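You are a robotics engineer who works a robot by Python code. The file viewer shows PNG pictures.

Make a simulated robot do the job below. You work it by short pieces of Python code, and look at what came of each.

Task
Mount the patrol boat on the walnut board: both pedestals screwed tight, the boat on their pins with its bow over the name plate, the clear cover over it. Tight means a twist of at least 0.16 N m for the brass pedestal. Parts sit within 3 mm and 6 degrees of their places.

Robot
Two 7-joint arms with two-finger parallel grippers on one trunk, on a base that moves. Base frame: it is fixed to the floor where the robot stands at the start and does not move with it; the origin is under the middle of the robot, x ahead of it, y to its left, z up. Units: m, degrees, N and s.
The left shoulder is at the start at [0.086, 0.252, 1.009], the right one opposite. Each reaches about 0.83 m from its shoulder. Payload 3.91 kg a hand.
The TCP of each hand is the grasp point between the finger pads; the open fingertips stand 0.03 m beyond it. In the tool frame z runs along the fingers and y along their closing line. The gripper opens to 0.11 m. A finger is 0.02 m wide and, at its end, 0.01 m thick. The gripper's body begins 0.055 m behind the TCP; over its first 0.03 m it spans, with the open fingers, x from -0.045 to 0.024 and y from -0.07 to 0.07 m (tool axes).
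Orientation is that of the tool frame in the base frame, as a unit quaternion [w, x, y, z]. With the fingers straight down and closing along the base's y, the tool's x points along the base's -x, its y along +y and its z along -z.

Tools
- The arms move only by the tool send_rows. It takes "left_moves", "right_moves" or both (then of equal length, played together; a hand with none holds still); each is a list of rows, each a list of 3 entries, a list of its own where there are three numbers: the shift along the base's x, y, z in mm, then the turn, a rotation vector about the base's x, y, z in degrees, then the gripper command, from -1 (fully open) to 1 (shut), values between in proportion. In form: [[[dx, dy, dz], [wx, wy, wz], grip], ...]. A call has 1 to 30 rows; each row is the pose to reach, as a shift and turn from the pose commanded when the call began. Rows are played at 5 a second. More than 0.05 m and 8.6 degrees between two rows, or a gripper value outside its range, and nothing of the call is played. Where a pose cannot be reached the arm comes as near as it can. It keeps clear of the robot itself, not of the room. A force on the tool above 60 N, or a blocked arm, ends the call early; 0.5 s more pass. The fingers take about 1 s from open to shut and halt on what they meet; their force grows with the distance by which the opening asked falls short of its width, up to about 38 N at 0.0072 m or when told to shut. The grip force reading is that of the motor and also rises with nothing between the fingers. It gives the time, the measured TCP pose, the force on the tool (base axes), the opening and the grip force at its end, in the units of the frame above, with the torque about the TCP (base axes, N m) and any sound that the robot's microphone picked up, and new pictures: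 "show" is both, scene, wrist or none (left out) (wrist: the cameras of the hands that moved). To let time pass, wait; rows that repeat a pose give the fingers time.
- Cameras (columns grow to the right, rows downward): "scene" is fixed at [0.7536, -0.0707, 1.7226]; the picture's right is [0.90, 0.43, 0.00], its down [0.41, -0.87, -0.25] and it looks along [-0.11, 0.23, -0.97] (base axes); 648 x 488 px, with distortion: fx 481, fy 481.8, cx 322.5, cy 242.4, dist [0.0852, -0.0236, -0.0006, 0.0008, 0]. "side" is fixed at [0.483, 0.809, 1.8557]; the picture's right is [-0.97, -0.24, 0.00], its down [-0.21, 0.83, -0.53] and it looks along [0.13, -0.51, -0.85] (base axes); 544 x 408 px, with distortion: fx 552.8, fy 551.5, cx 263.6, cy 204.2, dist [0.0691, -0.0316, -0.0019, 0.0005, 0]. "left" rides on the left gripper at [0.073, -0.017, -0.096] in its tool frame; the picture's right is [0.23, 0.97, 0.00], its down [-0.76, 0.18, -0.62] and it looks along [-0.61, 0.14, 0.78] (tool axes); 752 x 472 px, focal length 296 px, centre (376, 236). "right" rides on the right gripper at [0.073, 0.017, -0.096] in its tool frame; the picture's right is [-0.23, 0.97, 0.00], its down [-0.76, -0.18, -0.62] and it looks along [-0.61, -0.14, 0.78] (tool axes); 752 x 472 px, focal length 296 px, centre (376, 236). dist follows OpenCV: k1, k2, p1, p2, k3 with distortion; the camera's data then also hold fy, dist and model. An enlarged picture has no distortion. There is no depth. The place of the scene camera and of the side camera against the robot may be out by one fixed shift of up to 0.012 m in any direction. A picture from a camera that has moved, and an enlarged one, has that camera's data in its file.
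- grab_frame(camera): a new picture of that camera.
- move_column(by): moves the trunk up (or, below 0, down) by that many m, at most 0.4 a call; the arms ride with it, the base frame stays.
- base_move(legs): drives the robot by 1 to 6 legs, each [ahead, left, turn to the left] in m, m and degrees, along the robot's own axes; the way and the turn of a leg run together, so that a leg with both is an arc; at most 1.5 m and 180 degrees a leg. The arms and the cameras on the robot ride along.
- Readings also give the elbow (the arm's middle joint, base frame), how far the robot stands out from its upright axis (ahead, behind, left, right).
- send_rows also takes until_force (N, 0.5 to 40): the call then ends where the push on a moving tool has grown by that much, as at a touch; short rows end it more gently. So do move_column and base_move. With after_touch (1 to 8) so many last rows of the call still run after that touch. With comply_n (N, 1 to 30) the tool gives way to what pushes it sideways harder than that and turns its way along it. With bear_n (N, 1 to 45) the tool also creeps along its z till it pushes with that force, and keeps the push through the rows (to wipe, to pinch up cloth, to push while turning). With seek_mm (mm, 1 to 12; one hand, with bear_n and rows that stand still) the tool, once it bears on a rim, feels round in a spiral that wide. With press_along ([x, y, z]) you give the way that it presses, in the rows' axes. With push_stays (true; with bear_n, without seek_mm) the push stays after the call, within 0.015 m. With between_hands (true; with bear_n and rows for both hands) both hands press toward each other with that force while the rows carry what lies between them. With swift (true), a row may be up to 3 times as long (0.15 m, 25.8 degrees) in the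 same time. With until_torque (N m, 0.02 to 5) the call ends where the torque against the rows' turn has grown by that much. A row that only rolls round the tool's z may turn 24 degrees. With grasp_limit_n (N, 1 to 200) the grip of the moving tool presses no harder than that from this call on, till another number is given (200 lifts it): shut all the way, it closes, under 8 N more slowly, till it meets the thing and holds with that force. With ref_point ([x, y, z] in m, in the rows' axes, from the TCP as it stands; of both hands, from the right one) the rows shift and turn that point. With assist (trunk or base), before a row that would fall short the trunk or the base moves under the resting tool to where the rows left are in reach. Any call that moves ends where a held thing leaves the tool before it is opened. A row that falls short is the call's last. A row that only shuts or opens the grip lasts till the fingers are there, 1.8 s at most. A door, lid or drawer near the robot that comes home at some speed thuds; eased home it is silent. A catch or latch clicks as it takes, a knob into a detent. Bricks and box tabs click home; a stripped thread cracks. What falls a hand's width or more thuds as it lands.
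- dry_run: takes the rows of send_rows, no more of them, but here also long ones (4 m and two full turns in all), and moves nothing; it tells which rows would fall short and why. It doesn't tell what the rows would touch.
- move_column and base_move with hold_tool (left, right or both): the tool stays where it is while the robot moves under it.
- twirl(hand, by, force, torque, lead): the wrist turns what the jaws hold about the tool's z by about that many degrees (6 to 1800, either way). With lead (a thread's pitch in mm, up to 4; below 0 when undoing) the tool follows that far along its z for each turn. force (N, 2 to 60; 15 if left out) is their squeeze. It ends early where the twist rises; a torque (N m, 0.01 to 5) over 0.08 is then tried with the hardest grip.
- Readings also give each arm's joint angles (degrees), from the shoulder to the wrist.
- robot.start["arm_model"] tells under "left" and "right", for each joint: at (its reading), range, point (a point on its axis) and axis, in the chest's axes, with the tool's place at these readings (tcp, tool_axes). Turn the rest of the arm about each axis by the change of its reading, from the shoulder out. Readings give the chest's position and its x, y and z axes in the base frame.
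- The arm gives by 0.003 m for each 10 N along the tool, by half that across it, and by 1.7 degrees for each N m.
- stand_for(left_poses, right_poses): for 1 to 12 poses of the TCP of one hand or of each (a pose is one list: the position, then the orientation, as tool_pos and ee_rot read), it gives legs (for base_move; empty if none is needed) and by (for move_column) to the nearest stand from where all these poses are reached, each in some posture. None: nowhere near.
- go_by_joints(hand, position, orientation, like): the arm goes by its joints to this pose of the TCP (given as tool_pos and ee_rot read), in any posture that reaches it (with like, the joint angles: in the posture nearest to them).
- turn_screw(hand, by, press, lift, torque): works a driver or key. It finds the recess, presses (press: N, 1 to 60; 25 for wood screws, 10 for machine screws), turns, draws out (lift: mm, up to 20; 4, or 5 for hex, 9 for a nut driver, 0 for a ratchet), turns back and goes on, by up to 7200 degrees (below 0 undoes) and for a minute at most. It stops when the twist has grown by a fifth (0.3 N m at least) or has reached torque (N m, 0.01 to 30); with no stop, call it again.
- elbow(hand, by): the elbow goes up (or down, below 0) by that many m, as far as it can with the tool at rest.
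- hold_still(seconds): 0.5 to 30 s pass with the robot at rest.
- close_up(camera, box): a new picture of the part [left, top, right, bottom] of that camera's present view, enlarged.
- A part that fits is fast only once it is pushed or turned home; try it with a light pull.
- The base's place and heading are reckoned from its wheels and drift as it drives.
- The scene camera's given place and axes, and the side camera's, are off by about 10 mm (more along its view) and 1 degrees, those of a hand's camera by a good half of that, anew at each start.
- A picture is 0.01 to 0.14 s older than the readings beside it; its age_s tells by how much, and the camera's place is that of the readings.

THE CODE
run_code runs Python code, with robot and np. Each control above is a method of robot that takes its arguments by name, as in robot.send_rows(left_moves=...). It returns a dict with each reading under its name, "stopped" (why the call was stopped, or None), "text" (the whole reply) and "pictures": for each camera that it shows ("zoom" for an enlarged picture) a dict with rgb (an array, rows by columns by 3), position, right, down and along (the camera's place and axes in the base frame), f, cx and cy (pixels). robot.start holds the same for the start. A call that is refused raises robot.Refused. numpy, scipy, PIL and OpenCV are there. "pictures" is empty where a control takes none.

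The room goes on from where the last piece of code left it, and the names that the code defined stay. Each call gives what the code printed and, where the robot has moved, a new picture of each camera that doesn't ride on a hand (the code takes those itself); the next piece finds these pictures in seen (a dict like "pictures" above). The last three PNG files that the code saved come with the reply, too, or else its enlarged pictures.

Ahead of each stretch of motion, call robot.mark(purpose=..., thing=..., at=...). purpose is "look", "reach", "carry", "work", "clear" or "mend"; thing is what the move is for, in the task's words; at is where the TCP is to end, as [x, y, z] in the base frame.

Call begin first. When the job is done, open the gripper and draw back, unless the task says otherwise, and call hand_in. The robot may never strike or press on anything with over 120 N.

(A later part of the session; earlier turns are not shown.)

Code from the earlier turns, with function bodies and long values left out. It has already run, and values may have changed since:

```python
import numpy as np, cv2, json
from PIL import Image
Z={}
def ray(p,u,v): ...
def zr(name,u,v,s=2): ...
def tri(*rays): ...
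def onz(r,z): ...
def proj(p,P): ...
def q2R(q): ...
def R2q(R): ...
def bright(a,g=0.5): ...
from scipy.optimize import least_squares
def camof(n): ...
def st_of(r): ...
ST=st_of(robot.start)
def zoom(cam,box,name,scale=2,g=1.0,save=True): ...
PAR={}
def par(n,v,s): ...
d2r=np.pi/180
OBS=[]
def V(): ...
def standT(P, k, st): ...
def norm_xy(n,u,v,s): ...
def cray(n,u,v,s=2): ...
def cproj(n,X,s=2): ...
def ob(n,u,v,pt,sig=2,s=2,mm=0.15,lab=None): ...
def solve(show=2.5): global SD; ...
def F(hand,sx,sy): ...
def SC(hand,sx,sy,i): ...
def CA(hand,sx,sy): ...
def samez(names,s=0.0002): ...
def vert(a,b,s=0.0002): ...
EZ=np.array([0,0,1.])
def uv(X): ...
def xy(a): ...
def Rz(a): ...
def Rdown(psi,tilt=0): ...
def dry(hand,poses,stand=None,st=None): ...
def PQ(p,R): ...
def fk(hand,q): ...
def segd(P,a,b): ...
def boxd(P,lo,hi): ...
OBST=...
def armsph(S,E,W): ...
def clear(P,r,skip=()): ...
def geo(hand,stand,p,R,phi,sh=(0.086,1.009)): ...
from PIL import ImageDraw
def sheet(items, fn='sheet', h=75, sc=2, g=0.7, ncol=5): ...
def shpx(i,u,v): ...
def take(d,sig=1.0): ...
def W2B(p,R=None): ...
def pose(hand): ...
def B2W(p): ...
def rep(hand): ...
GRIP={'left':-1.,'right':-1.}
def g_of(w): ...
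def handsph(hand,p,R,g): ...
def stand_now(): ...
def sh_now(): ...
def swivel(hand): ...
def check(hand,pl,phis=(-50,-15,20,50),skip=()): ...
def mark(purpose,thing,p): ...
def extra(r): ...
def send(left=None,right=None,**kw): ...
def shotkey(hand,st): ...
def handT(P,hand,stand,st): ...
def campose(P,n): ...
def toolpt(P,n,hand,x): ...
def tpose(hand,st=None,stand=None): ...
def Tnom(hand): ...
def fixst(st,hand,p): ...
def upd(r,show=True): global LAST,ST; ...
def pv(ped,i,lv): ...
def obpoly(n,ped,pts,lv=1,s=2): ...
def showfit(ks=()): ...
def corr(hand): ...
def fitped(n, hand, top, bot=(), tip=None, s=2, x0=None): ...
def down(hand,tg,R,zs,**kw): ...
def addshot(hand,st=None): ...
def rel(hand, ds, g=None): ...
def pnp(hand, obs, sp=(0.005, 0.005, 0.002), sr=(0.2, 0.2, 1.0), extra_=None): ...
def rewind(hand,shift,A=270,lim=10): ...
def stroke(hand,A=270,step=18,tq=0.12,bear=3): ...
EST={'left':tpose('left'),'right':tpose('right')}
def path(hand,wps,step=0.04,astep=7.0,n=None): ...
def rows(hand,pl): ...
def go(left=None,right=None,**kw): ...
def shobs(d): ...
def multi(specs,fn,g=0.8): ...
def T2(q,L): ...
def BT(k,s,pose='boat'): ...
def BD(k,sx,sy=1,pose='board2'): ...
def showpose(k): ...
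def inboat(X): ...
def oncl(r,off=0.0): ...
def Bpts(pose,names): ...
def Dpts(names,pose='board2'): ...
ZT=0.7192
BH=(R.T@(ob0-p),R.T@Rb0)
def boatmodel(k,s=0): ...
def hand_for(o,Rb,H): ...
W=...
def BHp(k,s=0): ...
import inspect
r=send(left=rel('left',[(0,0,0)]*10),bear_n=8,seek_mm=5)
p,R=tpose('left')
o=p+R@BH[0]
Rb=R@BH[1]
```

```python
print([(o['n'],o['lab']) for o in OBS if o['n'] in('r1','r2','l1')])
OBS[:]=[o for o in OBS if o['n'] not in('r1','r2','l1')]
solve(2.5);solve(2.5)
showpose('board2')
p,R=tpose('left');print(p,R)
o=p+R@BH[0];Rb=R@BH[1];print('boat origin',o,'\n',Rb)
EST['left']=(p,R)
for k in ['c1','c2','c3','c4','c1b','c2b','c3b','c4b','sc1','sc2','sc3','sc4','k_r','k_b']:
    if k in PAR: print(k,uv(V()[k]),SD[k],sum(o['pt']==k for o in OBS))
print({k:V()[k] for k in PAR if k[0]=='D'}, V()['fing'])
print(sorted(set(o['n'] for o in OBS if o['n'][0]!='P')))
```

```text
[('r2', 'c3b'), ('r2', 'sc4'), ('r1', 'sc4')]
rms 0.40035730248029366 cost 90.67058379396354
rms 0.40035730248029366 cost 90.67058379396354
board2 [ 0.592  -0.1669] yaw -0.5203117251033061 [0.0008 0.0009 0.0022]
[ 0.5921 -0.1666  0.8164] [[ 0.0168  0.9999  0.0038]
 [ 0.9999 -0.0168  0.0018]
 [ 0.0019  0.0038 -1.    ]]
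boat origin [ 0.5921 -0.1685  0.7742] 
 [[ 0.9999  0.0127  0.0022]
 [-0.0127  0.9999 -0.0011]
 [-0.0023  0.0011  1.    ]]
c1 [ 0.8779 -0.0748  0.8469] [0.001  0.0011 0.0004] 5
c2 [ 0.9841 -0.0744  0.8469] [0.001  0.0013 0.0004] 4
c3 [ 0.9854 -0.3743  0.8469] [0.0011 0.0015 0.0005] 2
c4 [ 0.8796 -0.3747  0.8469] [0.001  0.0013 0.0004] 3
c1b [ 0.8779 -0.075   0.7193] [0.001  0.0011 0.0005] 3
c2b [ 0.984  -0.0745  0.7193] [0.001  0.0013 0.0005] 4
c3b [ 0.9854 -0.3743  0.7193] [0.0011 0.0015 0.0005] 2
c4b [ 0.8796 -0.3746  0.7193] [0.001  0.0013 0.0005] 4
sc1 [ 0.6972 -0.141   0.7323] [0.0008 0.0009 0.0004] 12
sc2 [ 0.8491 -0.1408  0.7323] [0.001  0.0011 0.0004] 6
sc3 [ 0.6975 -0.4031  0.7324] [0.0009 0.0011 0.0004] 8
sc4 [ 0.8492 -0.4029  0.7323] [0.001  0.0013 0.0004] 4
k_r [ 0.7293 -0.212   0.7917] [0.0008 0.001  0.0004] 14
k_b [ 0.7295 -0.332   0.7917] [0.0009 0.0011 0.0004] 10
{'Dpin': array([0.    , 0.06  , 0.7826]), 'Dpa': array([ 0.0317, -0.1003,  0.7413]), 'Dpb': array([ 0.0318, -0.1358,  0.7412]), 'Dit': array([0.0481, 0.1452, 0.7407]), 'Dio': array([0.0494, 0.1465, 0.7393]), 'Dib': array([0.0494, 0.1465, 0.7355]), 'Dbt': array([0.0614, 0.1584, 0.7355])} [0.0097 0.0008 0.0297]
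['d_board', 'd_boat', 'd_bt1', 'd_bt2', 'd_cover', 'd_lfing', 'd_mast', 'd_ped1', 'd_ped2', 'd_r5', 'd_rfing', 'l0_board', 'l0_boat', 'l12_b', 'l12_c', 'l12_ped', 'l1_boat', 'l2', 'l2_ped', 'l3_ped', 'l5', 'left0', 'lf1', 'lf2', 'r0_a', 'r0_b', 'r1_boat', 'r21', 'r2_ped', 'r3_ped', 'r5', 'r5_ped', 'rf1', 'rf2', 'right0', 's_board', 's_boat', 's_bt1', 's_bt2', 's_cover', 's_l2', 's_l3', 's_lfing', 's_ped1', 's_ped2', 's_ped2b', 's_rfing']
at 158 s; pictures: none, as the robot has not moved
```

```python
am=robot.start['arm_model']['left']
print(am)
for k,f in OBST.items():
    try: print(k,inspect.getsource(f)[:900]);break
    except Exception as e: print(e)
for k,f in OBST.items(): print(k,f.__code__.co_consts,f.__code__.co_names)
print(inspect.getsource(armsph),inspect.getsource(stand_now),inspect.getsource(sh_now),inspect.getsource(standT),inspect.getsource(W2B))
print(robot.start['text'][:1500])
print(stand_now(),sh_now())
```

```text
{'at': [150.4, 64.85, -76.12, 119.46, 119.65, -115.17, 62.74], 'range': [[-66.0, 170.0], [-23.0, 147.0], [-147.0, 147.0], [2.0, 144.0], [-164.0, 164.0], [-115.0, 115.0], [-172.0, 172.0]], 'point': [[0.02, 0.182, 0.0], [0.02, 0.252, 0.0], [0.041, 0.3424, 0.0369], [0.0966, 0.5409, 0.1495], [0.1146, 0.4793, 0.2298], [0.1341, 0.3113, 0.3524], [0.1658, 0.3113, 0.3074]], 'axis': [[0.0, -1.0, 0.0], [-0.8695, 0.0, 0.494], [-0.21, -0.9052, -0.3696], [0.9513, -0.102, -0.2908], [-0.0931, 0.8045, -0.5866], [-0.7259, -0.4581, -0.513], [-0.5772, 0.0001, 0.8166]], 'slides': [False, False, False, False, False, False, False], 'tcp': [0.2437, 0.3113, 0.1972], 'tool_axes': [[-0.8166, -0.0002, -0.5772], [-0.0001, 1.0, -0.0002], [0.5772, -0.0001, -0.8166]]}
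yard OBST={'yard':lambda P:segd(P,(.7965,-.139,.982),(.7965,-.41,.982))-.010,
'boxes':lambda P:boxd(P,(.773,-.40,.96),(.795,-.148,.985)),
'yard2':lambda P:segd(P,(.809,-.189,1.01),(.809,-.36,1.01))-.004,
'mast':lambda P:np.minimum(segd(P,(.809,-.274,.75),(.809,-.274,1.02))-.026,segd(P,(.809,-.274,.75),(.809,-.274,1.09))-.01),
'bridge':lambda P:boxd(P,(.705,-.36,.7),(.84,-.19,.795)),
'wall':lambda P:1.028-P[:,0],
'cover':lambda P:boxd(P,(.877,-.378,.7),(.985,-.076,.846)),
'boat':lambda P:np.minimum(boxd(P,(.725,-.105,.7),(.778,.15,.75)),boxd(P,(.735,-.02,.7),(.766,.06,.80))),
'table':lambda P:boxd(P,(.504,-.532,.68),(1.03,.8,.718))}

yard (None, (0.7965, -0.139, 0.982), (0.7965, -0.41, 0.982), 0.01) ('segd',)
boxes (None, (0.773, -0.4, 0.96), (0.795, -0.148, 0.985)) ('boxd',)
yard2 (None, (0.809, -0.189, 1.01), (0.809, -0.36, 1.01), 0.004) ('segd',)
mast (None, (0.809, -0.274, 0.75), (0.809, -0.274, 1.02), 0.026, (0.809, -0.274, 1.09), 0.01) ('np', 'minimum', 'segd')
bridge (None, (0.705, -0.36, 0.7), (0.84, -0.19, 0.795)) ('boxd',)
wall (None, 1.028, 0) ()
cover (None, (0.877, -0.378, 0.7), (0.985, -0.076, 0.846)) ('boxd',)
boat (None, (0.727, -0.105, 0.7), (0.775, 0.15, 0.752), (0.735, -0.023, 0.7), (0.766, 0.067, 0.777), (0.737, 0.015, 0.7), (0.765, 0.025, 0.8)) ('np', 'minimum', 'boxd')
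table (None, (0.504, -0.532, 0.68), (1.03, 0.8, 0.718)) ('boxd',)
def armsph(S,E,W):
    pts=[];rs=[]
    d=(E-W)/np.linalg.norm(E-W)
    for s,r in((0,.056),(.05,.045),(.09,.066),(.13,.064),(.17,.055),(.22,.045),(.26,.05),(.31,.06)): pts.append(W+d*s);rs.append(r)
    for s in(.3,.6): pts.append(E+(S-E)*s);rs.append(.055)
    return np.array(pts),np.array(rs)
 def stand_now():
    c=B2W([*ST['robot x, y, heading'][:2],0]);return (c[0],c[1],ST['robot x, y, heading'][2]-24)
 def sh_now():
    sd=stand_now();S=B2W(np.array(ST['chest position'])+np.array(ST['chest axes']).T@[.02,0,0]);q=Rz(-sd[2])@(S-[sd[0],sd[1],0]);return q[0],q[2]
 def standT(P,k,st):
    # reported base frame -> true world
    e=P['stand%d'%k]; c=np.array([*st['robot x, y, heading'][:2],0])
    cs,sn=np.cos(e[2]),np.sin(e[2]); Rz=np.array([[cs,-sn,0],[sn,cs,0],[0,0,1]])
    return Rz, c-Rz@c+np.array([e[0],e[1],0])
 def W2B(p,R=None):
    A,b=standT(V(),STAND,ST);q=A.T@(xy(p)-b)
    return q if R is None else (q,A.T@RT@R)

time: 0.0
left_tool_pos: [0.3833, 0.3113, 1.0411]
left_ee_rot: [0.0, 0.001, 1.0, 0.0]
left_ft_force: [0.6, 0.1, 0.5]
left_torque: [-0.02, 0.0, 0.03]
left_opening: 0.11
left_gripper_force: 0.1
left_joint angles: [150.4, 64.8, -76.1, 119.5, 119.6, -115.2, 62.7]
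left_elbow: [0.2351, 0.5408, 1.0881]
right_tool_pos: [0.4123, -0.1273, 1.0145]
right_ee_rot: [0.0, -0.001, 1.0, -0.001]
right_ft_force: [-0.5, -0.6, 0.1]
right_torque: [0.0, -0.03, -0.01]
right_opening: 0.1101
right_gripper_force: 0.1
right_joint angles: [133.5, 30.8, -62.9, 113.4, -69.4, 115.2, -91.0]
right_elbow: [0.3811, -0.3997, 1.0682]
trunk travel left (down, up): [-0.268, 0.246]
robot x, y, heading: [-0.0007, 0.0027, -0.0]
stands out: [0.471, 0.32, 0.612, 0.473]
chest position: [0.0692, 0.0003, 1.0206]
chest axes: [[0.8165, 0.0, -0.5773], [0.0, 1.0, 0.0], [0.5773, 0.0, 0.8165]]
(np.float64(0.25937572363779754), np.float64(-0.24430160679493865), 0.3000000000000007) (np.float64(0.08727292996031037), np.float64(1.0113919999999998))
at 158 s; pictures: none, as the robot has not moved
```

```python
zoom('side',[70,30,330,290],'cv_side0');zoom('scene',[320,170,560,440],'cv_scene0')
```

```text
at 158 s; pictures: cv_side0.png, cv_scene0.png
```

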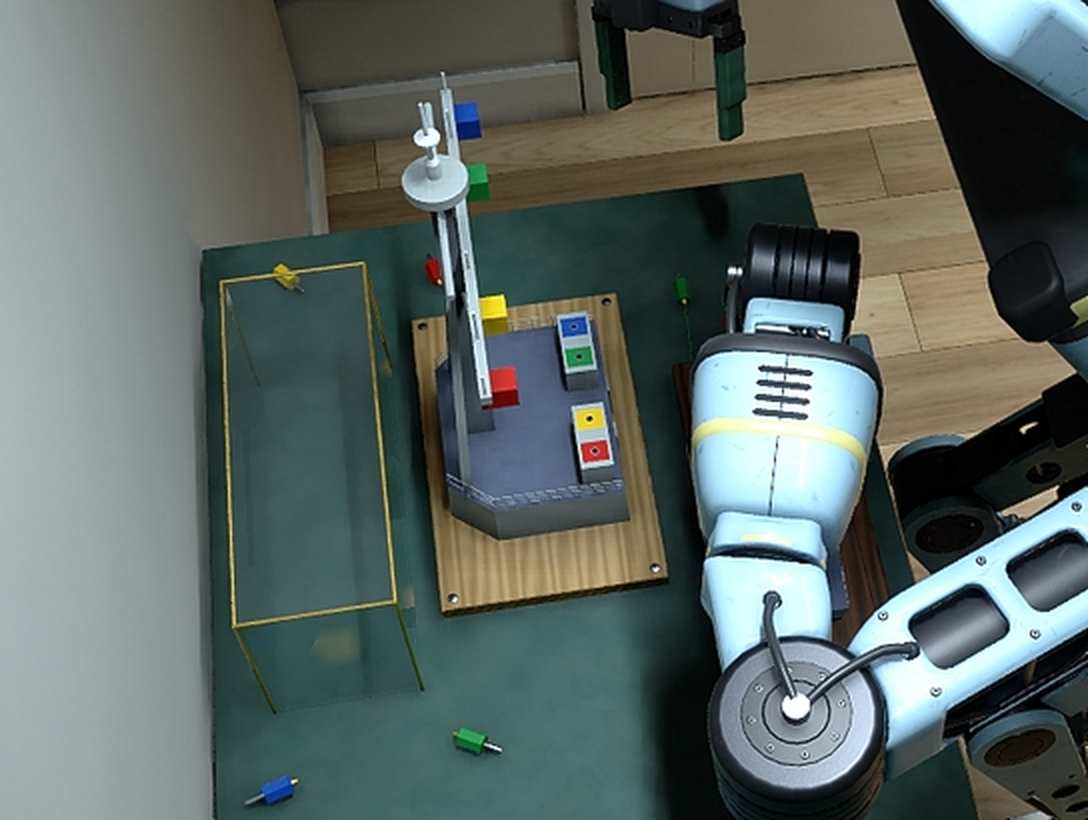

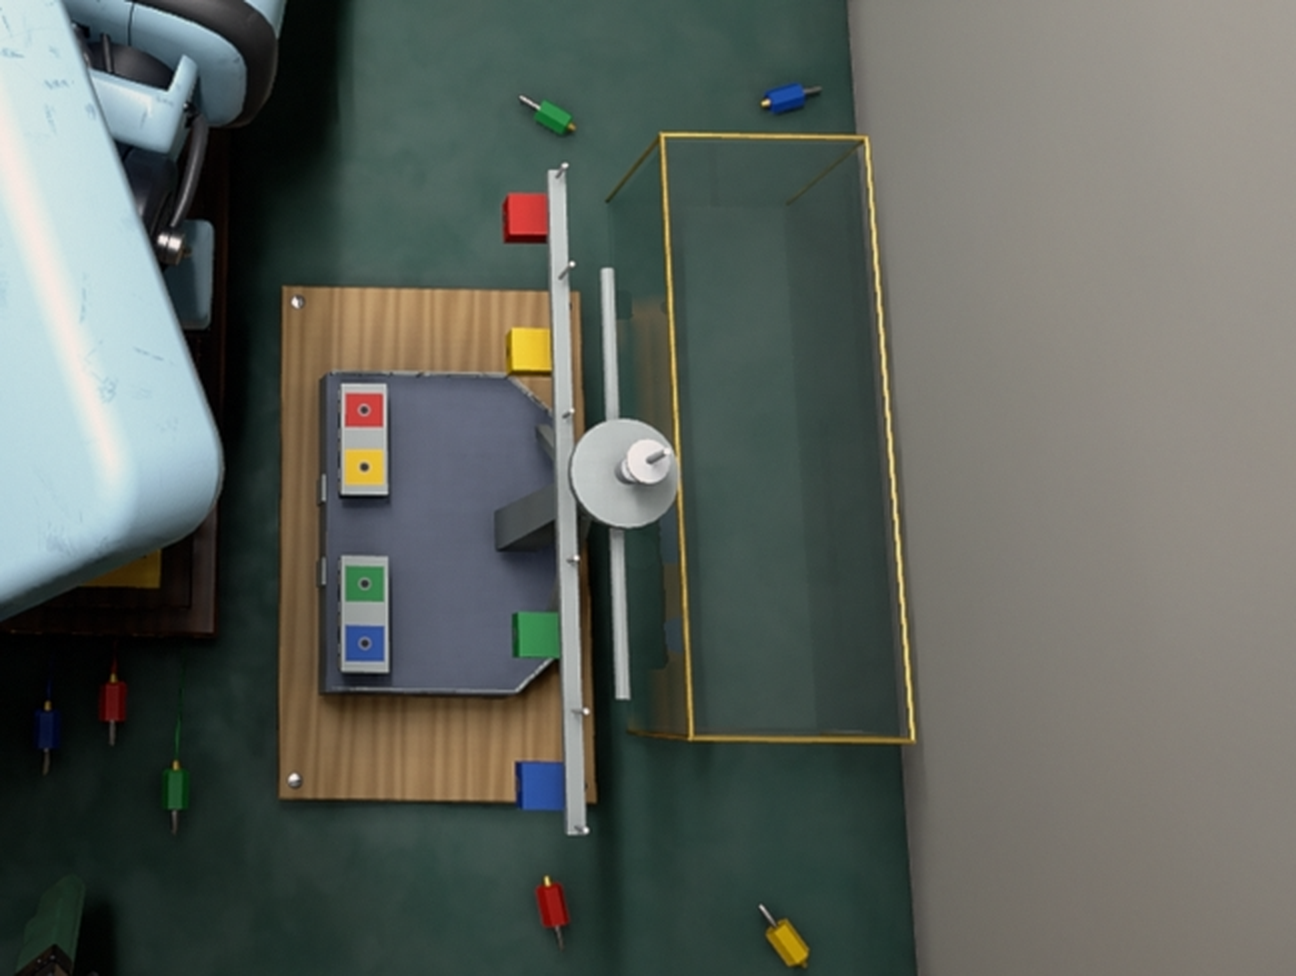

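```python
def fk(hand,q):
    m=robot.start['arm_model'][hand];A=np.eye(3);b=np.zeros(3);pts=[]
    for i in range(7):
        c=A@m['point'][i]+b;ax=A@m['axis'][i];Q=cv2.Rodrigues(ax/np.linalg.norm(ax)*(q[i]-m['at'][i])*d2r)[0];pts.append(c)
        A=Q@A;b=Q@(b-c)+c
    return A@m['tcp']+b,A@np.array(m['tool_axes']).T,pts
CA=np.array(ST['chest axes']).T
def ik(hand,stand,by,p,R,phi=0,q0=None,ca=None,cx=.0706):
    sg=1 if hand=='left' else -1
    Rc=Rz(stand[2])@(CA0 if ca is None else ca);tc=np.array([stand[0],stand[1],0])+Rz(stand[2])@[cx,0,1.0229+by]
    def f(q):
        t,Q,pts=fk(hand,q);t=Rc@t+tc;Q=Rc@Q;S,E,Wr=[Rc@pts[i]+tc for i in(1,3,5)]
        n=(Wr-S)/np.linalg.norm(Wr-S);o=np.cross(EZ,n);o/=np.linalg.norm(o);up=np.cross(n,o)
        return np.r_[(t-p)*100,cv2.Rodrigues(Q@R.T)[0].ravel()*10,np.arctan2((E-S)@up,sg*(E-S)@o)-phi*d2r]
    r=least_squares(f,np.array(q0 if q0 is not None else ST[hand+'_joint angles'],float),method='lm')
    return r.x,r.cost
CA0=Rz(-ST['robot x, y, heading'][2])@CA
print(ik('left',stand_now(),0,*tpose('left')),ST['left_joint angles'],swivel('left'))
print(ik('right',stand_now(),0,*tpose('right')),ST['right_joint angles'],swivel('right'))
OBST['boat']=lambda P:np.minimum(np.minimum(boxd(P,(.568,-.297,.7),(.616,-.04,.812)),boxd(P,(.577,-.235,.7),(.607,-.14,.836))),boxd(P,(.578,-.195,.7),(.606,-.18,.856)))
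print({k:boatmodel(k,1) for k in ['gun','dome','mast']},{k:V()[k] for k in PAR if k[0]=='B'},ZT)
route=[(0.932,-.225,.84),(0.932,-.225,.88),(0.925,-.03,.885),(.80,0.0,.895),(.72,0,.93),(.66,-.04,.985),(.61,-.12,1.0),(.592,-.167,.99),(.592,-.167,.856)]
for stand,by,tilt in [((.33,0,-25),.15,20),((.30,-.03,-20),.2,20),((.28,-.03,-25),.2,15),((.28,-.03,-25),.1,15),((.28,-.03,-25),0,15)]:
    print(stand,by,tilt);q=None
    for p in route:
        R=Rdown(90,tilt);q,c=ik('left',stand,by,np.array(p),R,0,q)
        print('  ',p,np.round(q),round(c,3),geo('left',stand,p,R,0,(.087,1.011+by)))
```

```text
(array([124.6392,  26.9638, -90.6094, 134.5724,  88.925 , -89.8835,  16.0597]), np.float64(5.278356678499653e-28)) [118.5, 26.4, -84.9, 134.4, 87.0, -95.9, 15.9] (np.float64(-6.666532107756123), (0.113, 'boxes'))
(array([ 141.3261,   79.9218, -100.1486,  137.9027,  -72.1575,   72.9917, -164.1512]), np.float64(1.2356878972158774e-28)) [108.2, 79.5, -64.4, 138.0, -74.3, 79.2, -162.4] (np.float64(-6.779560893713432), (0.178, 'yard'))
{'gun': array([-0.    , -0.074 ,  0.0383]), 'dome': array([-0.    , -0.018 ,  0.0596]), 'mast': array([ 0.0001, -0.002 ,  0.0804])} {'Bst': array([0.02  , 0.1266, 0.7489]), 'Bbw': array([ 0.001 , -0.1266,  0.7489]), 'Bra': array([ 0.012 , -0.0003,  0.7746]), 'Brf': array([ 0.007 , -0.0363,  0.7745]), 'Bfa': array([0.0065, 0.0337, 0.7757]), 'Bff': array([0.0064, 0.0175, 0.7754]), 'Bda': array([0.0069, 0.1095, 0.7547]), 'Bha': array([0.015 , 0.0437, 0.7627]), 'Bkn': array([ 0.0232, -0.0425,  0.7489])} 0.7192
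(0.33, 0, -25) 0.15 20
   (0.932, -0.225, 0.84) [112.  17. -94.  68.  87. -59. -16.] 0.0 (np.float64(0.5635086937006826), (0.04, 'wall'))
   (0.932, -0.225, 0.88) [116.  19. -93.  71.  88. -62. -14.] 0.0 (np.float64(0.5547480290295727), (0.04, 'wall'))
   (0.925, -0.03, 0.885) [112.  52. -89. 102.  86. -63. -17.] 0.0 (np.float64(0.4492748298481149), (0.047, 'wall'))
   (0.8, 0.0, 0.895) [109.  62. -90. 130.  74. -65.   4.] 0.0 (np.float64(0.3235932211464807), (0.158, 'yard'))
   (0.72, 0, 0.93) [116.  60. -93. 146.  71. -69.  22.] 0.0 (np.float64(0.24631536155372624), (0.167, 'wall'))
   (0.66, -0.04, 0.985) [125.  45. -90. 151.  77. -75.  42.] 0.0 (np.float64(0.22067781571753703), (0.129, 'wall'))
   (0.61, -0.12, 1.0) [127.  22. -87. 142.  77. -80.  57.] 0.0 (np.float64(0.26475814556725963), (0.121, 'wall'))
   (0.592, -0.167, 0.99) [126.  12. -89. 134.  74. -80.  58.] 0.0 (np.float64(0.3035713416970556), (0.134, 'wall'))
   (0.592, -0.167, 0.856) [ 114.   12. -108.  129.   51.  -71.   59.] 0.0 (np.float64(0.32877106206193385), (0.1, 'boxes'))
(0.3, -0.03, -20) 0.2 20
   (0.932, -0.225, 0.84) [108.   8. -95.  50.  92. -56. -32.] 0.0 (np.float64(0.6049803247020502), (0.04, 'wall'))
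   (0.932, -0.225, 0.88) [112.  11. -94.  55.  92. -59. -28.] 0.0 (np.float64(0.593468214070934), (0.04, 'wall'))
   (0.925, -0.03, 0.885) [107.  44. -89.  88.  87. -60. -29.] 0.0 (np.float64(0.5008268913331635), (0.047, 'wall'))
   (0.8, 0.0, 0.895) [103.  57. -89. 119.  74. -61.  -8.] 0.0 (np.float64(0.37645081076925185), (0.158, 'yard'))
   (0.72, 0, 0.93) [107.  59. -93. 136.  68. -64.   8.] 0.0 (np.float64(0.2942599161379449), (0.186, 'yard'))
   (0.66, -0.04, 0.985) [119.  49. -95. 145.  70. -70.  28.] 0.0 (np.float64(0.2495227263678724), (0.196, 'wall'))
   (0.61, -0.12, 1.0) [122.  27. -95. 140.  69. -74.  46.] 0.0 (np.float64(0.27402033873979914), (0.166, 'wall'))
   (0.592, -0.167, 0.99) [121.  16. -96. 133.  67. -74.  50.] 0.0 (np.float64(0.30833286626939815), (0.17, 'wall'))
   (0.592, -0.167, 0.856) [ 109.   15. -112.  124.   47.  -64.   50.] 0.0 (np.float64(0.3527095237890296), (0.118, 'boxes'))
(0.28, -0.03, -25) 0.2 15
   (0.932, -0.225, 0.84) [108.  13. -93.  49.  90. -61. -30.] 0.0 (np.float64(0.6056236383979616), (0.04, 'wall'))
   (0.932, -0.225, 0.88) [112.  15. -93.  55.  90. -64. -27.] 0.0 (np.float64(0.5944594720802914), (0.04, 'wall'))
   (0.925, -0.03, 0.885) [106.  49. -87.  88.  85. -65. -28.] 0.0 (np.float64(0.5018657217632587), (0.047, 'wall'))
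   (0.8, 0.0, 0.895) [101.  62. -85. 119.  74. -66.  -8.] 0.0 (np.float64(0.3770743910411145), (0.146, 'yard'))
   (0.72, 0, 0.93) [105.  64. -89. 136.  70. -69.   8.] 0.0 (np.float64(0.29494521962155457), (0.176, 'yard'))
   (0.66, -0.04, 0.985) [119.  54. -94. 145.  74. -75.  27.] 0.0 (np.float64(0.2508646134434574), (0.198, 'wall'))
   (0.61, -0.12, 1.0) [122.  32. -94. 140.  74. -78.  44.] 0.0 (np.float64(0.275154636940463), (0.169, 'wall'))
   (0.592, -0.167, 0.99) [122.  22. -95. 133.  72. -78.  48.] 0.0 (np.float64(0.30908743668859734), (0.172, 'wall'))
   (0.592, -0.167, 0.856) [ 109.   20. -110.  124.   52.  -68.   47.] 0.0 (np.float64(0.3514741817603226), (0.111, 'boxes'))
(0.28, -0.03, -25) 0.1 15
   (0.932, -0.225, 0.84) [117.  18. -92.  60.  92. -69. -24.] 0.0 (np.float64(0.5824819076893029), (0.04, 'wall'))
   (0.932, -0.225, 0.88) [121.  19. -91.  62.  93. -72. -23.] 0.0 (np.float64(0.5778297719440938), (0.04, 'wall'))
   (0.925, -0.03, 0.885) [119.  52. -89.  93.  92. -73. -25.] 0.0 (np.float64(0.4830883812305376), (0.047, 'wall'))
   (0.8, 0.0, 0.895) [119.  64. -89. 124.  87. -73.  -6.] 0.0 (np.float64(0.35452824679849126), (0.146, 'yard'))
   (0.72, 0, 0.93) [126.  66. -90. 139.  88. -75.   9.] 0.0 (np.float64(0.27838438170377244), (0.176, 'yard'))
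   (0.66, -0.04, 0.985) [134.  54. -85. 144.  96. -79.  26.] 0.0 (np.float64(0.2538468744678963), (0.199, 'wall'))
   (0.61, -0.12, 1.0) [133.  32. -81. 138.  94. -83.  43.] 0.0 (np.float64(0.2832229786384265), (0.171, 'wall'))
   (0.592, -0.167, 0.99) [131.  22. -82. 132.  90. -83.  47.] 0.0 (np.float64(0.3131137571517934), (0.173, 'yard'))
   (0.592, -0.167, 0.856) [118.  21. -99. 132.  66. -75.  48.] 0.0 (np.float64(0.3150226687765071), (0.103, 'boxes'))
(0.28, -0.03, -25) 0 15
   (0.932, -0.225, 0.84) [126.  19. -90.  63.  96. -77. -22.] 0.0 (np.float64(0.5760124600947051), (0.036, 'yard'))
   (0.932, -0.225, 0.88) [130.  19. -89.  62.  98. -80. -22.] 0.0 (np.float64(0.5782667435915263), (0.04, 'wall'))
   (0.925, -0.03, 0.885) [133.  52. -91.  93. 101. -81. -24.] 0.0 (np.float64(0.4846437510986042), (0.047, 'wall'))
   (0.8, 0.0, 0.895) [138.  64. -93. 123. 101. -80.  -6.] 0.0 (np.float64(0.35943769860296587), (0.146, 'yard'))
   (0.72, 0, 0.93) [146.  64. -91. 136. 107. -81.   7.] 0.0 (np.float64(0.2966530724189054), (0.176, 'yard'))
   (0.66, -0.04, 0.985) [148.  52. -79. 136. 115. -85.  23.] 0.0 (np.float64(0.2931610770141639), (0.209, 'yard'))
   (0.61, -0.12, 1.0) [142.  30. -70. 130. 111. -89.  39.] 0.0 (np.float64(0.32360537237167), (0.183, 'wall'))
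   (0.592, -0.167, 0.99) [140.  21. -71. 125. 105. -90.  43.] 0.0 (np.float64(0.3471964952540519), (0.162, 'yard'))
   (0.592, -0.167, 0.856) [128.  22. -86. 133.  84. -81.  47.] 0.0 (np.float64(0.30813059445965035), (0.098, 'boxes'))
at 158 s; pictures: none, as the robot has not moved
```

```python
def tostand(p,R,s_from,s_to):
    A=Rz(s_to[2]-s_from[2]);return A@(np.array(p)-[s_from[0],s_from[1],0])+[s_to[0],s_to[1],0],A@R
def dry2(hand,poses,stand):
    pl=[(*tostand(p,R,stand,stand_now()),0) for p,R in poses]
    return robot.dry_run(**{hand+'_moves':rows(hand,pl)})['text']
route=[(0.932,-.225,.832),(0.932,-.225,.875),(0.925,-.03,.88),(.80,0.0,.89),(.72,0,.93),(.66,-.04,.985),(.61,-.12,.995),(.592,-.167,.99),(.592,-.167,.848)]
res=[]
for su in(.24,.26,.28,.30):
  for sv in(-.09,-.06,-.03,0,.03):
    for sh in(-15,-20,-25,-30):
      for tilt in(10,15,20):
        R=Rdown(90,tilt);s=(su,sv,sh);Ds=[geo('left',s,p,R,0)[0] for p in route]
        if max(Ds)>.605 or min(Ds)<.28: continue
        ob_=OBST.pop('wall');c=min(geo('left',s,route[0],R,ph)[1] for ph in(-20,-7,5));OBST['wall']=ob_
        res.append((c,s,tilt,round(min(Ds),3),round(max(Ds),3)))
for t in(10,15,20):
    for a in sorted([r for r in res if r[2]==t],reverse=True)[:6]: print(a)
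s=(.27,-.01,-25)
print(dry2('left',[(p,Rdown(90,18)) for p in route],s))
pr,Rr=tostand(*tpose('right'),stand_now(),s);print(pr,handsph('right',pr,Rr,-1)[0])
```

```text
((0.033, 'yard'), (0.3, 0, -30), 10, np.float64(0.283), np.float64(0.569))
((0.031, 'yard'), (0.3, 0.03, -30), 10, np.float64(0.299), np.float64(0.589))
((0.029, 'yard'), (0.3, -0.03, -25), 10, np.float64(0.29), np.float64(0.573))
((0.028, 'yard'), (0.28, -0.03, -30), 10, np.float64(0.286), np.float64(0.566))
((0.027, 'yard'), (0.3, 0, -25), 10, np.float64(0.304), np.float64(0.592))
((0.027, 'yard'), (0.28, 0, -30), 10, np.float64(0.299), np.float64(0.584))
((0.037, 'yard'), (0.3, 0.03, -30), 15, np.float64(0.289), np.float64(0.578))
((0.034, 'yard'), (0.3, -0.03, -25), 15, np.float64(0.281), np.float64(0.563))
((0.033, 'yard'), (0.3, 0, -25), 15, np.float64(0.295), np.float64(0.581))
((0.032, 'yard'), (0.28, 0, -30), 15, np.float64(0.29), np.float64(0.574))
((0.03, 'yard'), (0.3, 0.03, -25), 15, np.float64(0.31), np.float64(0.601))
((0.03, 'yard'), (0.28, 0.03, -30), 15, np.float64(0.304), np.float64(0.593))
((0.04, 'yard'), (0.3, 0, -25), 20, np.float64(0.286), np.float64(0.571))
((0.04, 'yard'), (0.28, 0, -30), 20, np.float64(0.281), np.float64(0.564))
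((0.038, 'yard'), (0.3, 0.03, -25), 20, np.float64(0.3), np.float64(0.59))
((0.038, 'yard'), (0.28, 0.03, -30), 20, np.float64(0.295), np.float64(0.582))
((0.035, 'yard'), (0.3, -0.03, -20), 20, np.float64(0.29), np.float64(0.576))
((0.035, 'yard'), (0.28, -0.03, -25), 20, np.float64(0.284), np.float64(0.569))
every row is in reach
[ 0.4908 -0.3973  0.8675] [[ 0.4678 -0.4446  0.9973]
 [ 0.476  -0.4277  0.9509]
 [ 0.4673 -0.3924  0.9515]
 [ 0.4879 -0.4563  0.9318]
 [ 0.5067 -0.4159  0.9445]
 [ 0.5026 -0.4243  0.9677]
 [ 0.3932 -0.4354  0.9497]
 [ 0.4168 -0.4554  0.9789]
 [ 0.4764 -0.3358  0.8658]
 [ 0.4709 -0.3441  0.8942]
 [ 0.4648 -0.355   0.9269]
 [ 0.5117 -0.4454  0.8321]
 [ 0.5074 -0.4573  0.8594]
 [ 0.5019 -0.4701  0.8915]]
at 158 s; pictures: scene, side
```

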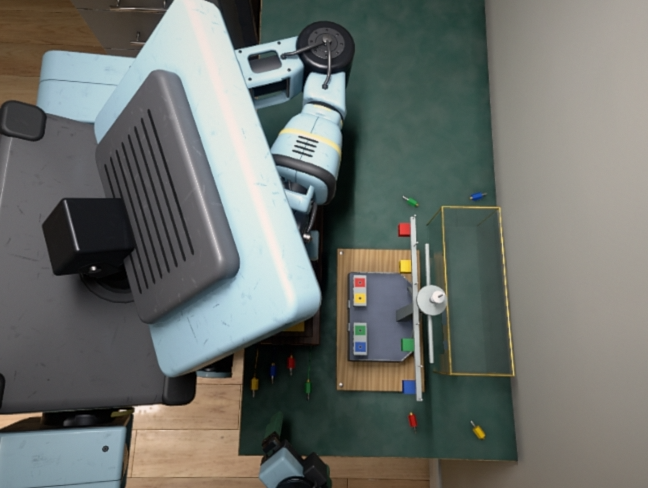

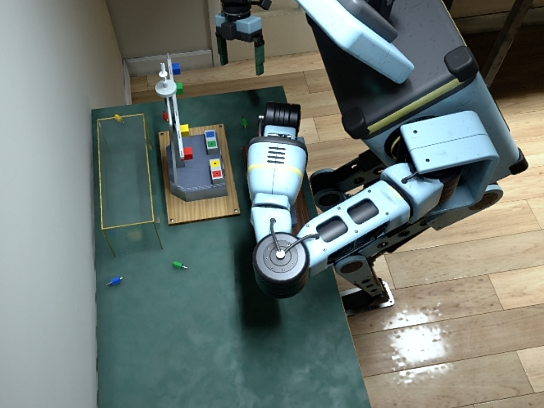

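```python
p,R=EST['left']
mark('clear','patrol boat',[p[0],p[1],0.92])
pl=[(p,R,g_of(0.066))]
GRIP['left']=g_of(0.066)
pl+=path('left',[(np.array([p[0],p[1],0.92]),R,-1)],step=0.025)
for a in pl: print(a[0],a[2])
r=go(left=pl)
zoom('left',None,'cv_l1');zoom('side',[180,60,400,280],'cv_side1')
```

```text
[ 0.5921 -0.1666  0.8164] -0.19999999999999996
[ 0.5921 -0.1666  0.8233] -0.2533333333333333
[ 0.5921 -0.1666  0.8371] -0.36
[ 0.5921 -0.1666  0.8579] -0.52
[ 0.5921 -0.1666  0.8786] -0.6799999999999999
[ 0.5921 -0.1666  0.8993] -0.84
[ 0.5921 -0.1666  0.9131] -0.9466666666666665
[ 0.5921 -0.1666  0.92  ] -1.0
>> left joints allow a turn about the tool's z of: [190.0, -170.0]
left tcp [ 0.5918 -0.1669  0.9204] psi 89.04 z [ 0.0067 -0.0013 -1.    ] F [ 0.0407  0.0914 -0.2   ] T [0.0213 0.0233 0.01  ] open 0.1098 0.0 
   q [131.2, 25.2, -74.3, 131.2, 105.9, -100.0, 16.4] elbow [0.6543 0.1316 1.0514] chest [ 0.331  -0.2425  1.0205] t 160.3
at 160 s; pictures: scene, side, cv_l1.png, cv_side1.png
```

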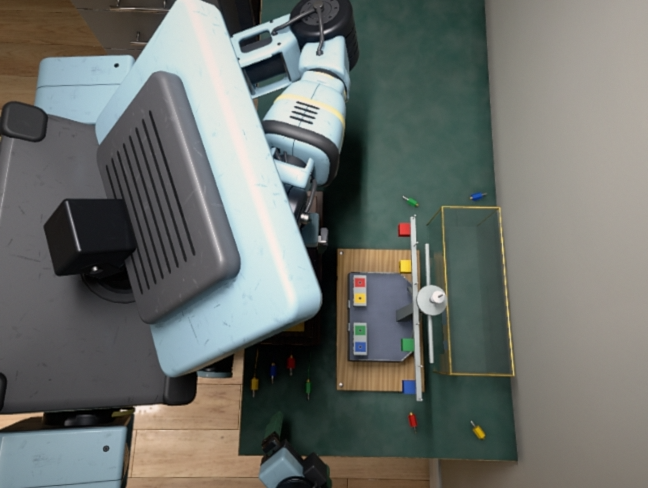

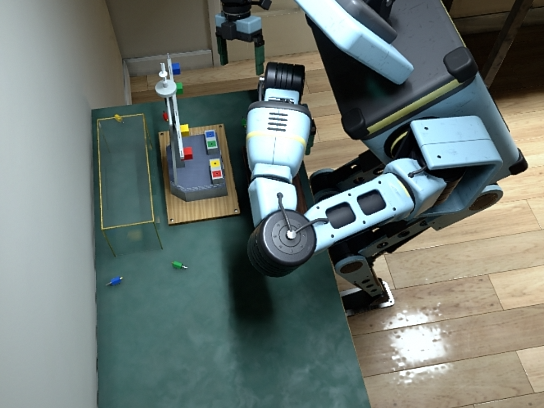

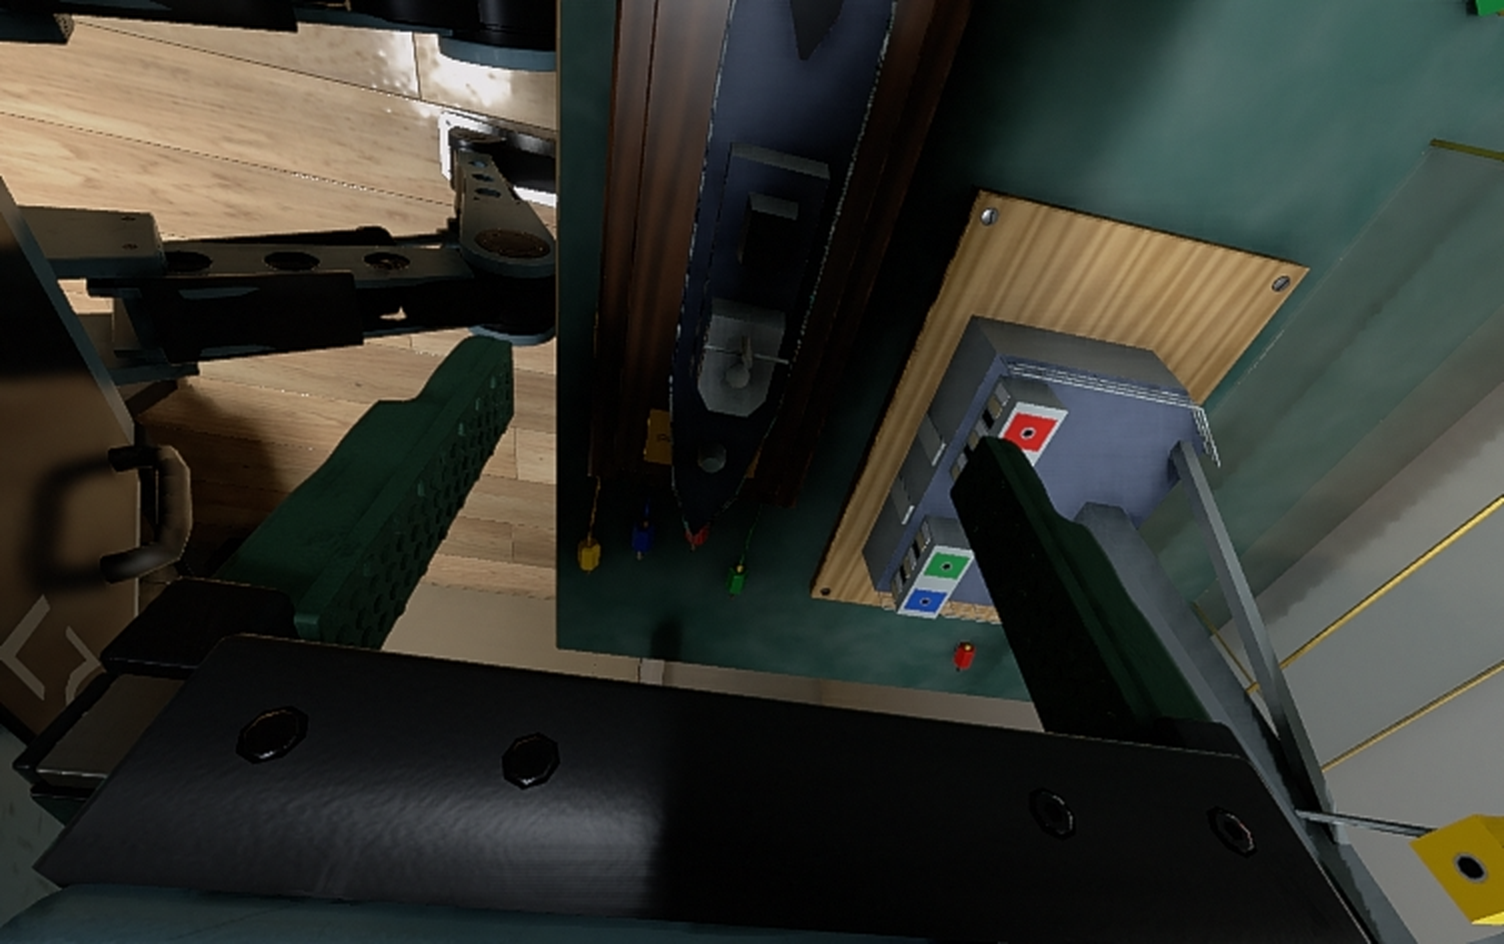

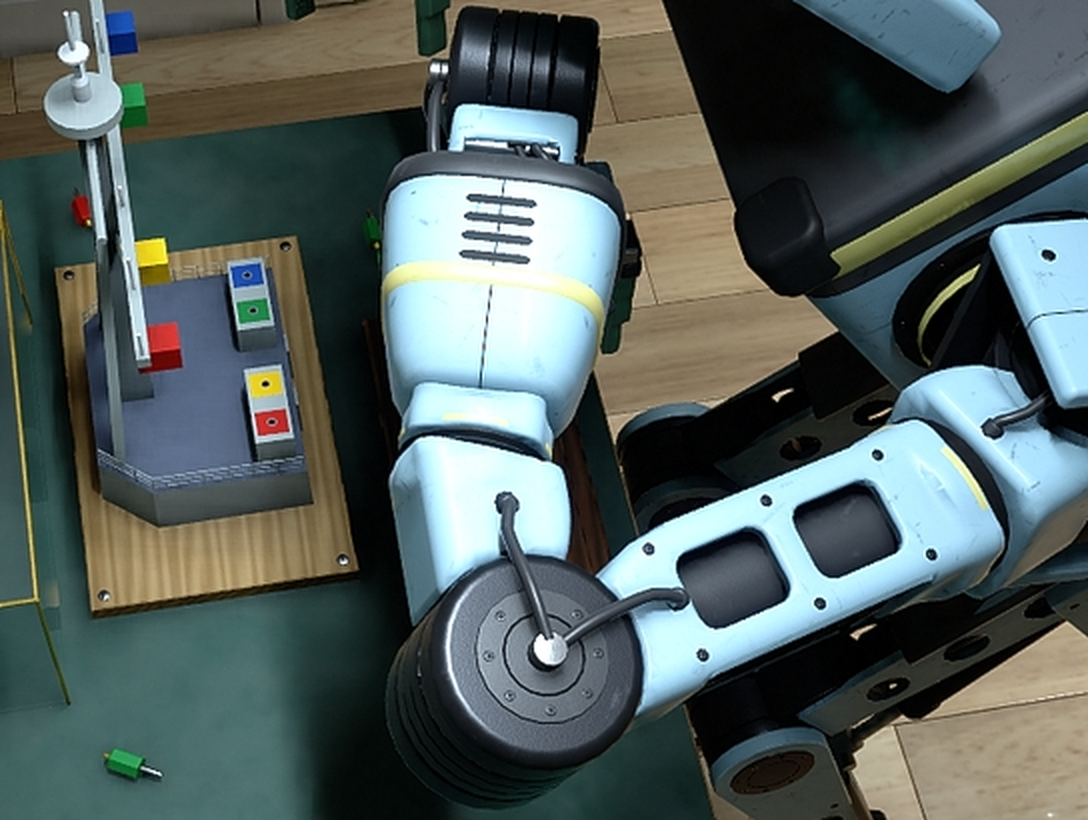

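```python
kn=tri(cray('cv_side1',640,425),cray('cv_l1',555,275));print(uv(kn[0]),kn[1:])
for n in('right0','left0'):
    im=Image.fromarray(bright(Z[n]['rgb'],.7)).resize((1504,944),Image.LANCZOS);d=ImageDraw.Draw(im)
    for X in[(.53,.08,.45),(.53,.08,0),(.504,.08,.719),(.504,.08,.6),(.47,-.1,.45)]:
        q=cproj(n,xy(X),2);d.ellipse([q[0]-5,q[1]-5,q[0]+5,q[1]+5],outline=(255,0,255));d.text((q[0]+8,q[1]),str(X),fill=(255,0,255))
    im.save('old_'+n+'.png')
```

```text
[ 0.4971 -0.2071  0.7342] ([0.009416267952704553, 0.009416267952704529],)
at 160 s; pictures: old_right0.png, old_left0.png
```

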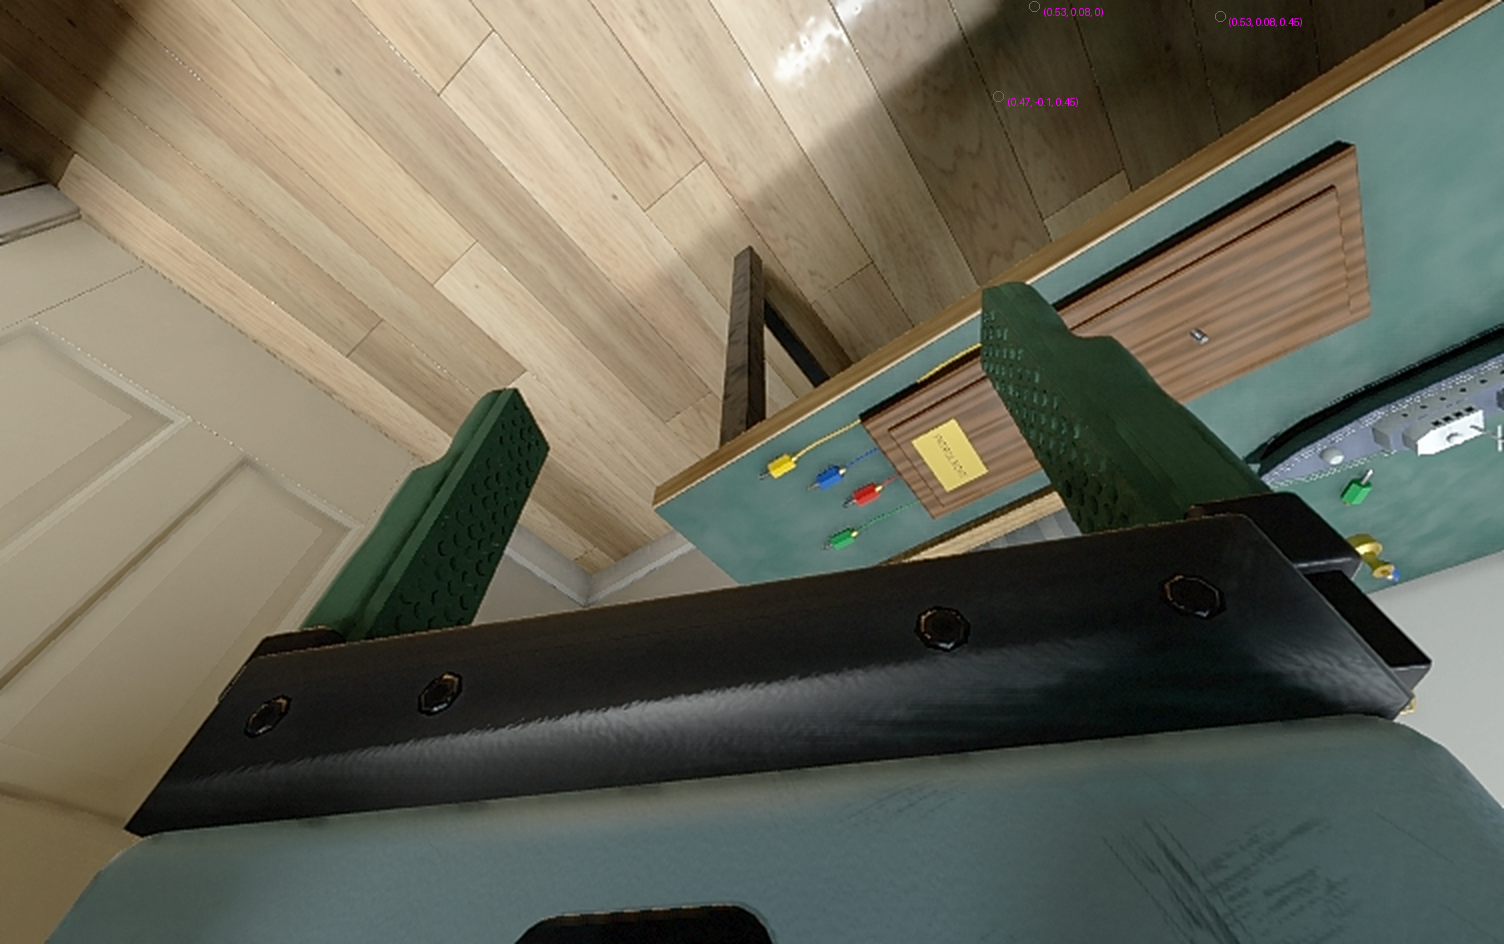

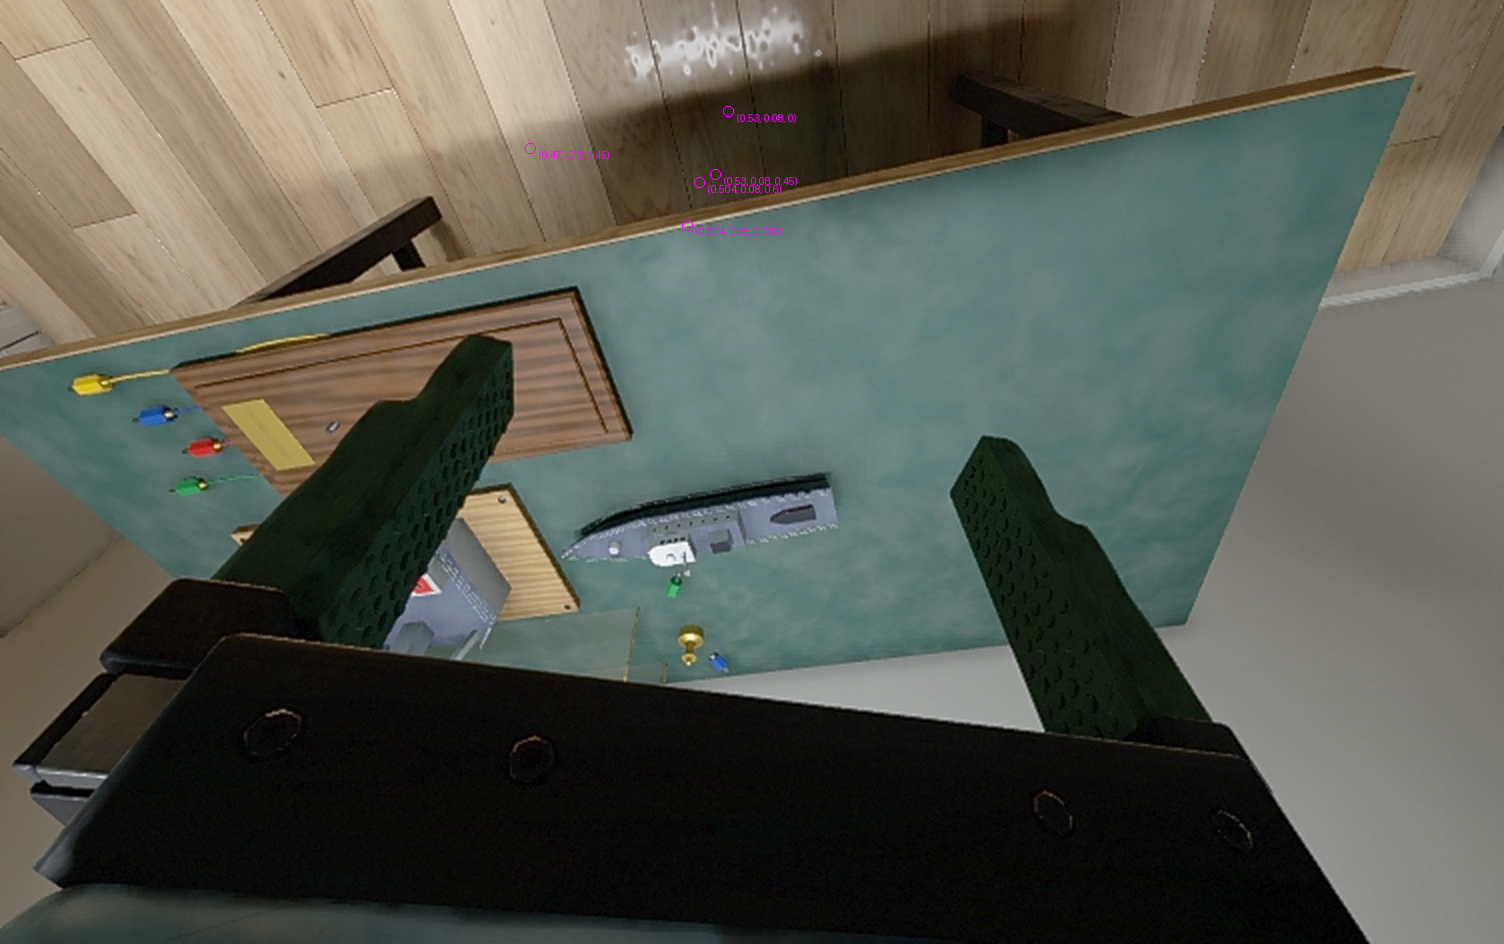

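```python
a=cray('cv_side1',772,767);b=cray('cv_l1',512,243)
for z in(.3,.35,.4,.45,.5,.55): print(z,uv(onz(a,z)),uv(onz(b,z)))
s1=stand_now();s2=(.28,-.012,-26.5)
th=(s2[2]-s1[2]);d=Rz(-s1[2])@[s2[0]-s1[0],s2[1]-s1[1],0]
leg=Rz(-th/2)@d/np.sinc(th*d2r/2/np.pi);print(s1,leg,th)
for t in np.linspace(0,1,6):
    dd=Rz(s1[2])@Rz(th*t/2)@leg*t*np.sinc(th*t*d2r/2/np.pi);s=(s1[0]+dd[0],s1[1]+dd[1],s1[2]+th*t)
    o=[]
    for h in('left','right'):
        p,R=tostand(*tpose(h),s1,s);o+=[np.round(p,3),clear(*handsph(h,p,R,-1)),geo(h,s,p,R,-5,sh_now())[1]]
    print(np.round(s,3),o)
```

```text
0.3 [ 0.3504 -0.142   0.3   ] [ 0.3507 -0.3639  0.3   ]
0.35 [ 0.3637 -0.12    0.35  ] [ 0.3665 -0.3445  0.35  ]
0.4 [ 0.3771 -0.098   0.4   ] [ 0.3823 -0.325   0.4   ]
0.45 [ 0.3904 -0.076   0.45  ] [ 0.3981 -0.3056  0.45  ]
0.5 [ 0.4038 -0.054   0.5   ] [ 0.4138 -0.2862  0.5   ]
0.55 [ 0.4172 -0.0319  0.55  ] [ 0.4296 -0.2668  0.55  ]
(np.float64(0.25937572363779754), np.float64(-0.24430160679493865), 0.3000000000000007) [-0.0329  0.233   0.    ] -26.8
[ 0.259 -0.244  0.3  ] [array([ 0.592, -0.167,  0.92 ]), (0.054, 'boat'), (0.14, 'boxes'), array([ 0.625, -0.5  ,  0.867]), (0.103, 'table'), (0.178, 'yard')]
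[ 0.255 -0.197 -5.06 ] [array([ 0.593, -0.151,  0.92 ]), (0.057, 'boat'), (0.138, 'boxes'), array([ 0.594, -0.486,  0.867]), (0.103, 'table'), (0.194, 'boxes')]
[  0.255  -0.15  -10.42 ] [array([ 0.596, -0.136,  0.92 ]), (0.062, 'boat'), (0.136, 'boxes'), array([ 0.566, -0.47 ,  0.867]), (0.103, 'table'), (0.212, 'boxes')]
[  0.259  -0.104 -15.78 ] [array([ 0.6  , -0.121,  0.92 ]), (0.068, 'boat'), (0.134, 'boxes'), array([ 0.539, -0.45 ,  0.867]), (0.103, 'table'), (0.231, 'boxes')]
[  0.267  -0.057 -21.14 ] [array([ 0.605, -0.107,  0.92 ]), (0.074, 'boat'), (0.131, 'boxes'), array([ 0.514, -0.429,  0.867]), (0.103, 'table'), (0.251, 'boxes')]
[  0.28   -0.012 -26.5  ] [array([ 0.612, -0.093,  0.92 ]), (0.077, 'boat'), (0.129, 'boxes'), array([ 0.491, -0.405,  0.867]), (0.103, 'table'), (0.252, 'boat')]
at 160 s; pictures: none, as the robot has not moved
```

```python
mark('reach','clear cover',[0.932,-0.225,0.832])
r=robot.base_move(legs=[[float(leg[0]),float(leg[1]),float(th)]])
upd(r,False);STAND=2;par('stand2',np.zeros(3),[.02,.02,2*d2r])
print(r['text'])
zoom('left',None,'cv_l2');zoom('right',None,'cv_r2')
sheet([('left','sc1'),('left','sc2'),('left','k_r'),('left','sc3'),('left','k_b'),('right','sc3'),('right','sc4'),('right','k_b'),('right',('pa-1',BD('pa',-1)(V(),None))),('right',('pb1',BD('pb',1)(V(),None)))],h=100,ncol=5,g=0.6)
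```

```text
time: 163.1
left_tool_pos: [0.5981, 0.1718, 0.9209]
left_ee_rot: [0.003, 0.725, 0.688, 0.002]
left_ft_force: [-0.6, -0.2, 0.6]
left_torque: [0.01, 0.02, -0.02]
left_opening: 0.1098
left_gripper_force: 0.0
left_joint angles: [131.2, 25.2, -74.4, 131.1, 105.8, -100.0, 16.4]
left_elbow: [0.6724, 0.4664, 1.0498]
right_tool_pos: [0.6186, -0.1623, 0.8685]
right_ee_rot: [0.072, -0.327, 0.926, 0.177]
right_ft_force: [-0.7, -0.6, 0.3]
right_torque: [-0.02, 0.01, 0.0]
right_opening: 0.1086
right_gripper_force: 0.2
right_joint angles: [108.5, 79.5, -64.1, 138.0, -74.0, 79.4, -162.3]
right_elbow: [0.4242, -0.4699, 0.999]
trunk travel left (down, up): [-0.269, 0.246]
robot x, y, heading: [0.2651, 0.1117, -1.1]
stands out: [0.466, 0.319, 0.435, 0.644]
chest position: [0.3334, 0.1052, 1.0216]
chest axes: [[0.8165, -0.0199, -0.577], [0.0247, 0.9997, 0.0005], [0.5768, -0.0147, 0.8167]]
at 163 s; pictures: scene, side, cv_l2.png, cv_r2.png, sheet.png
```

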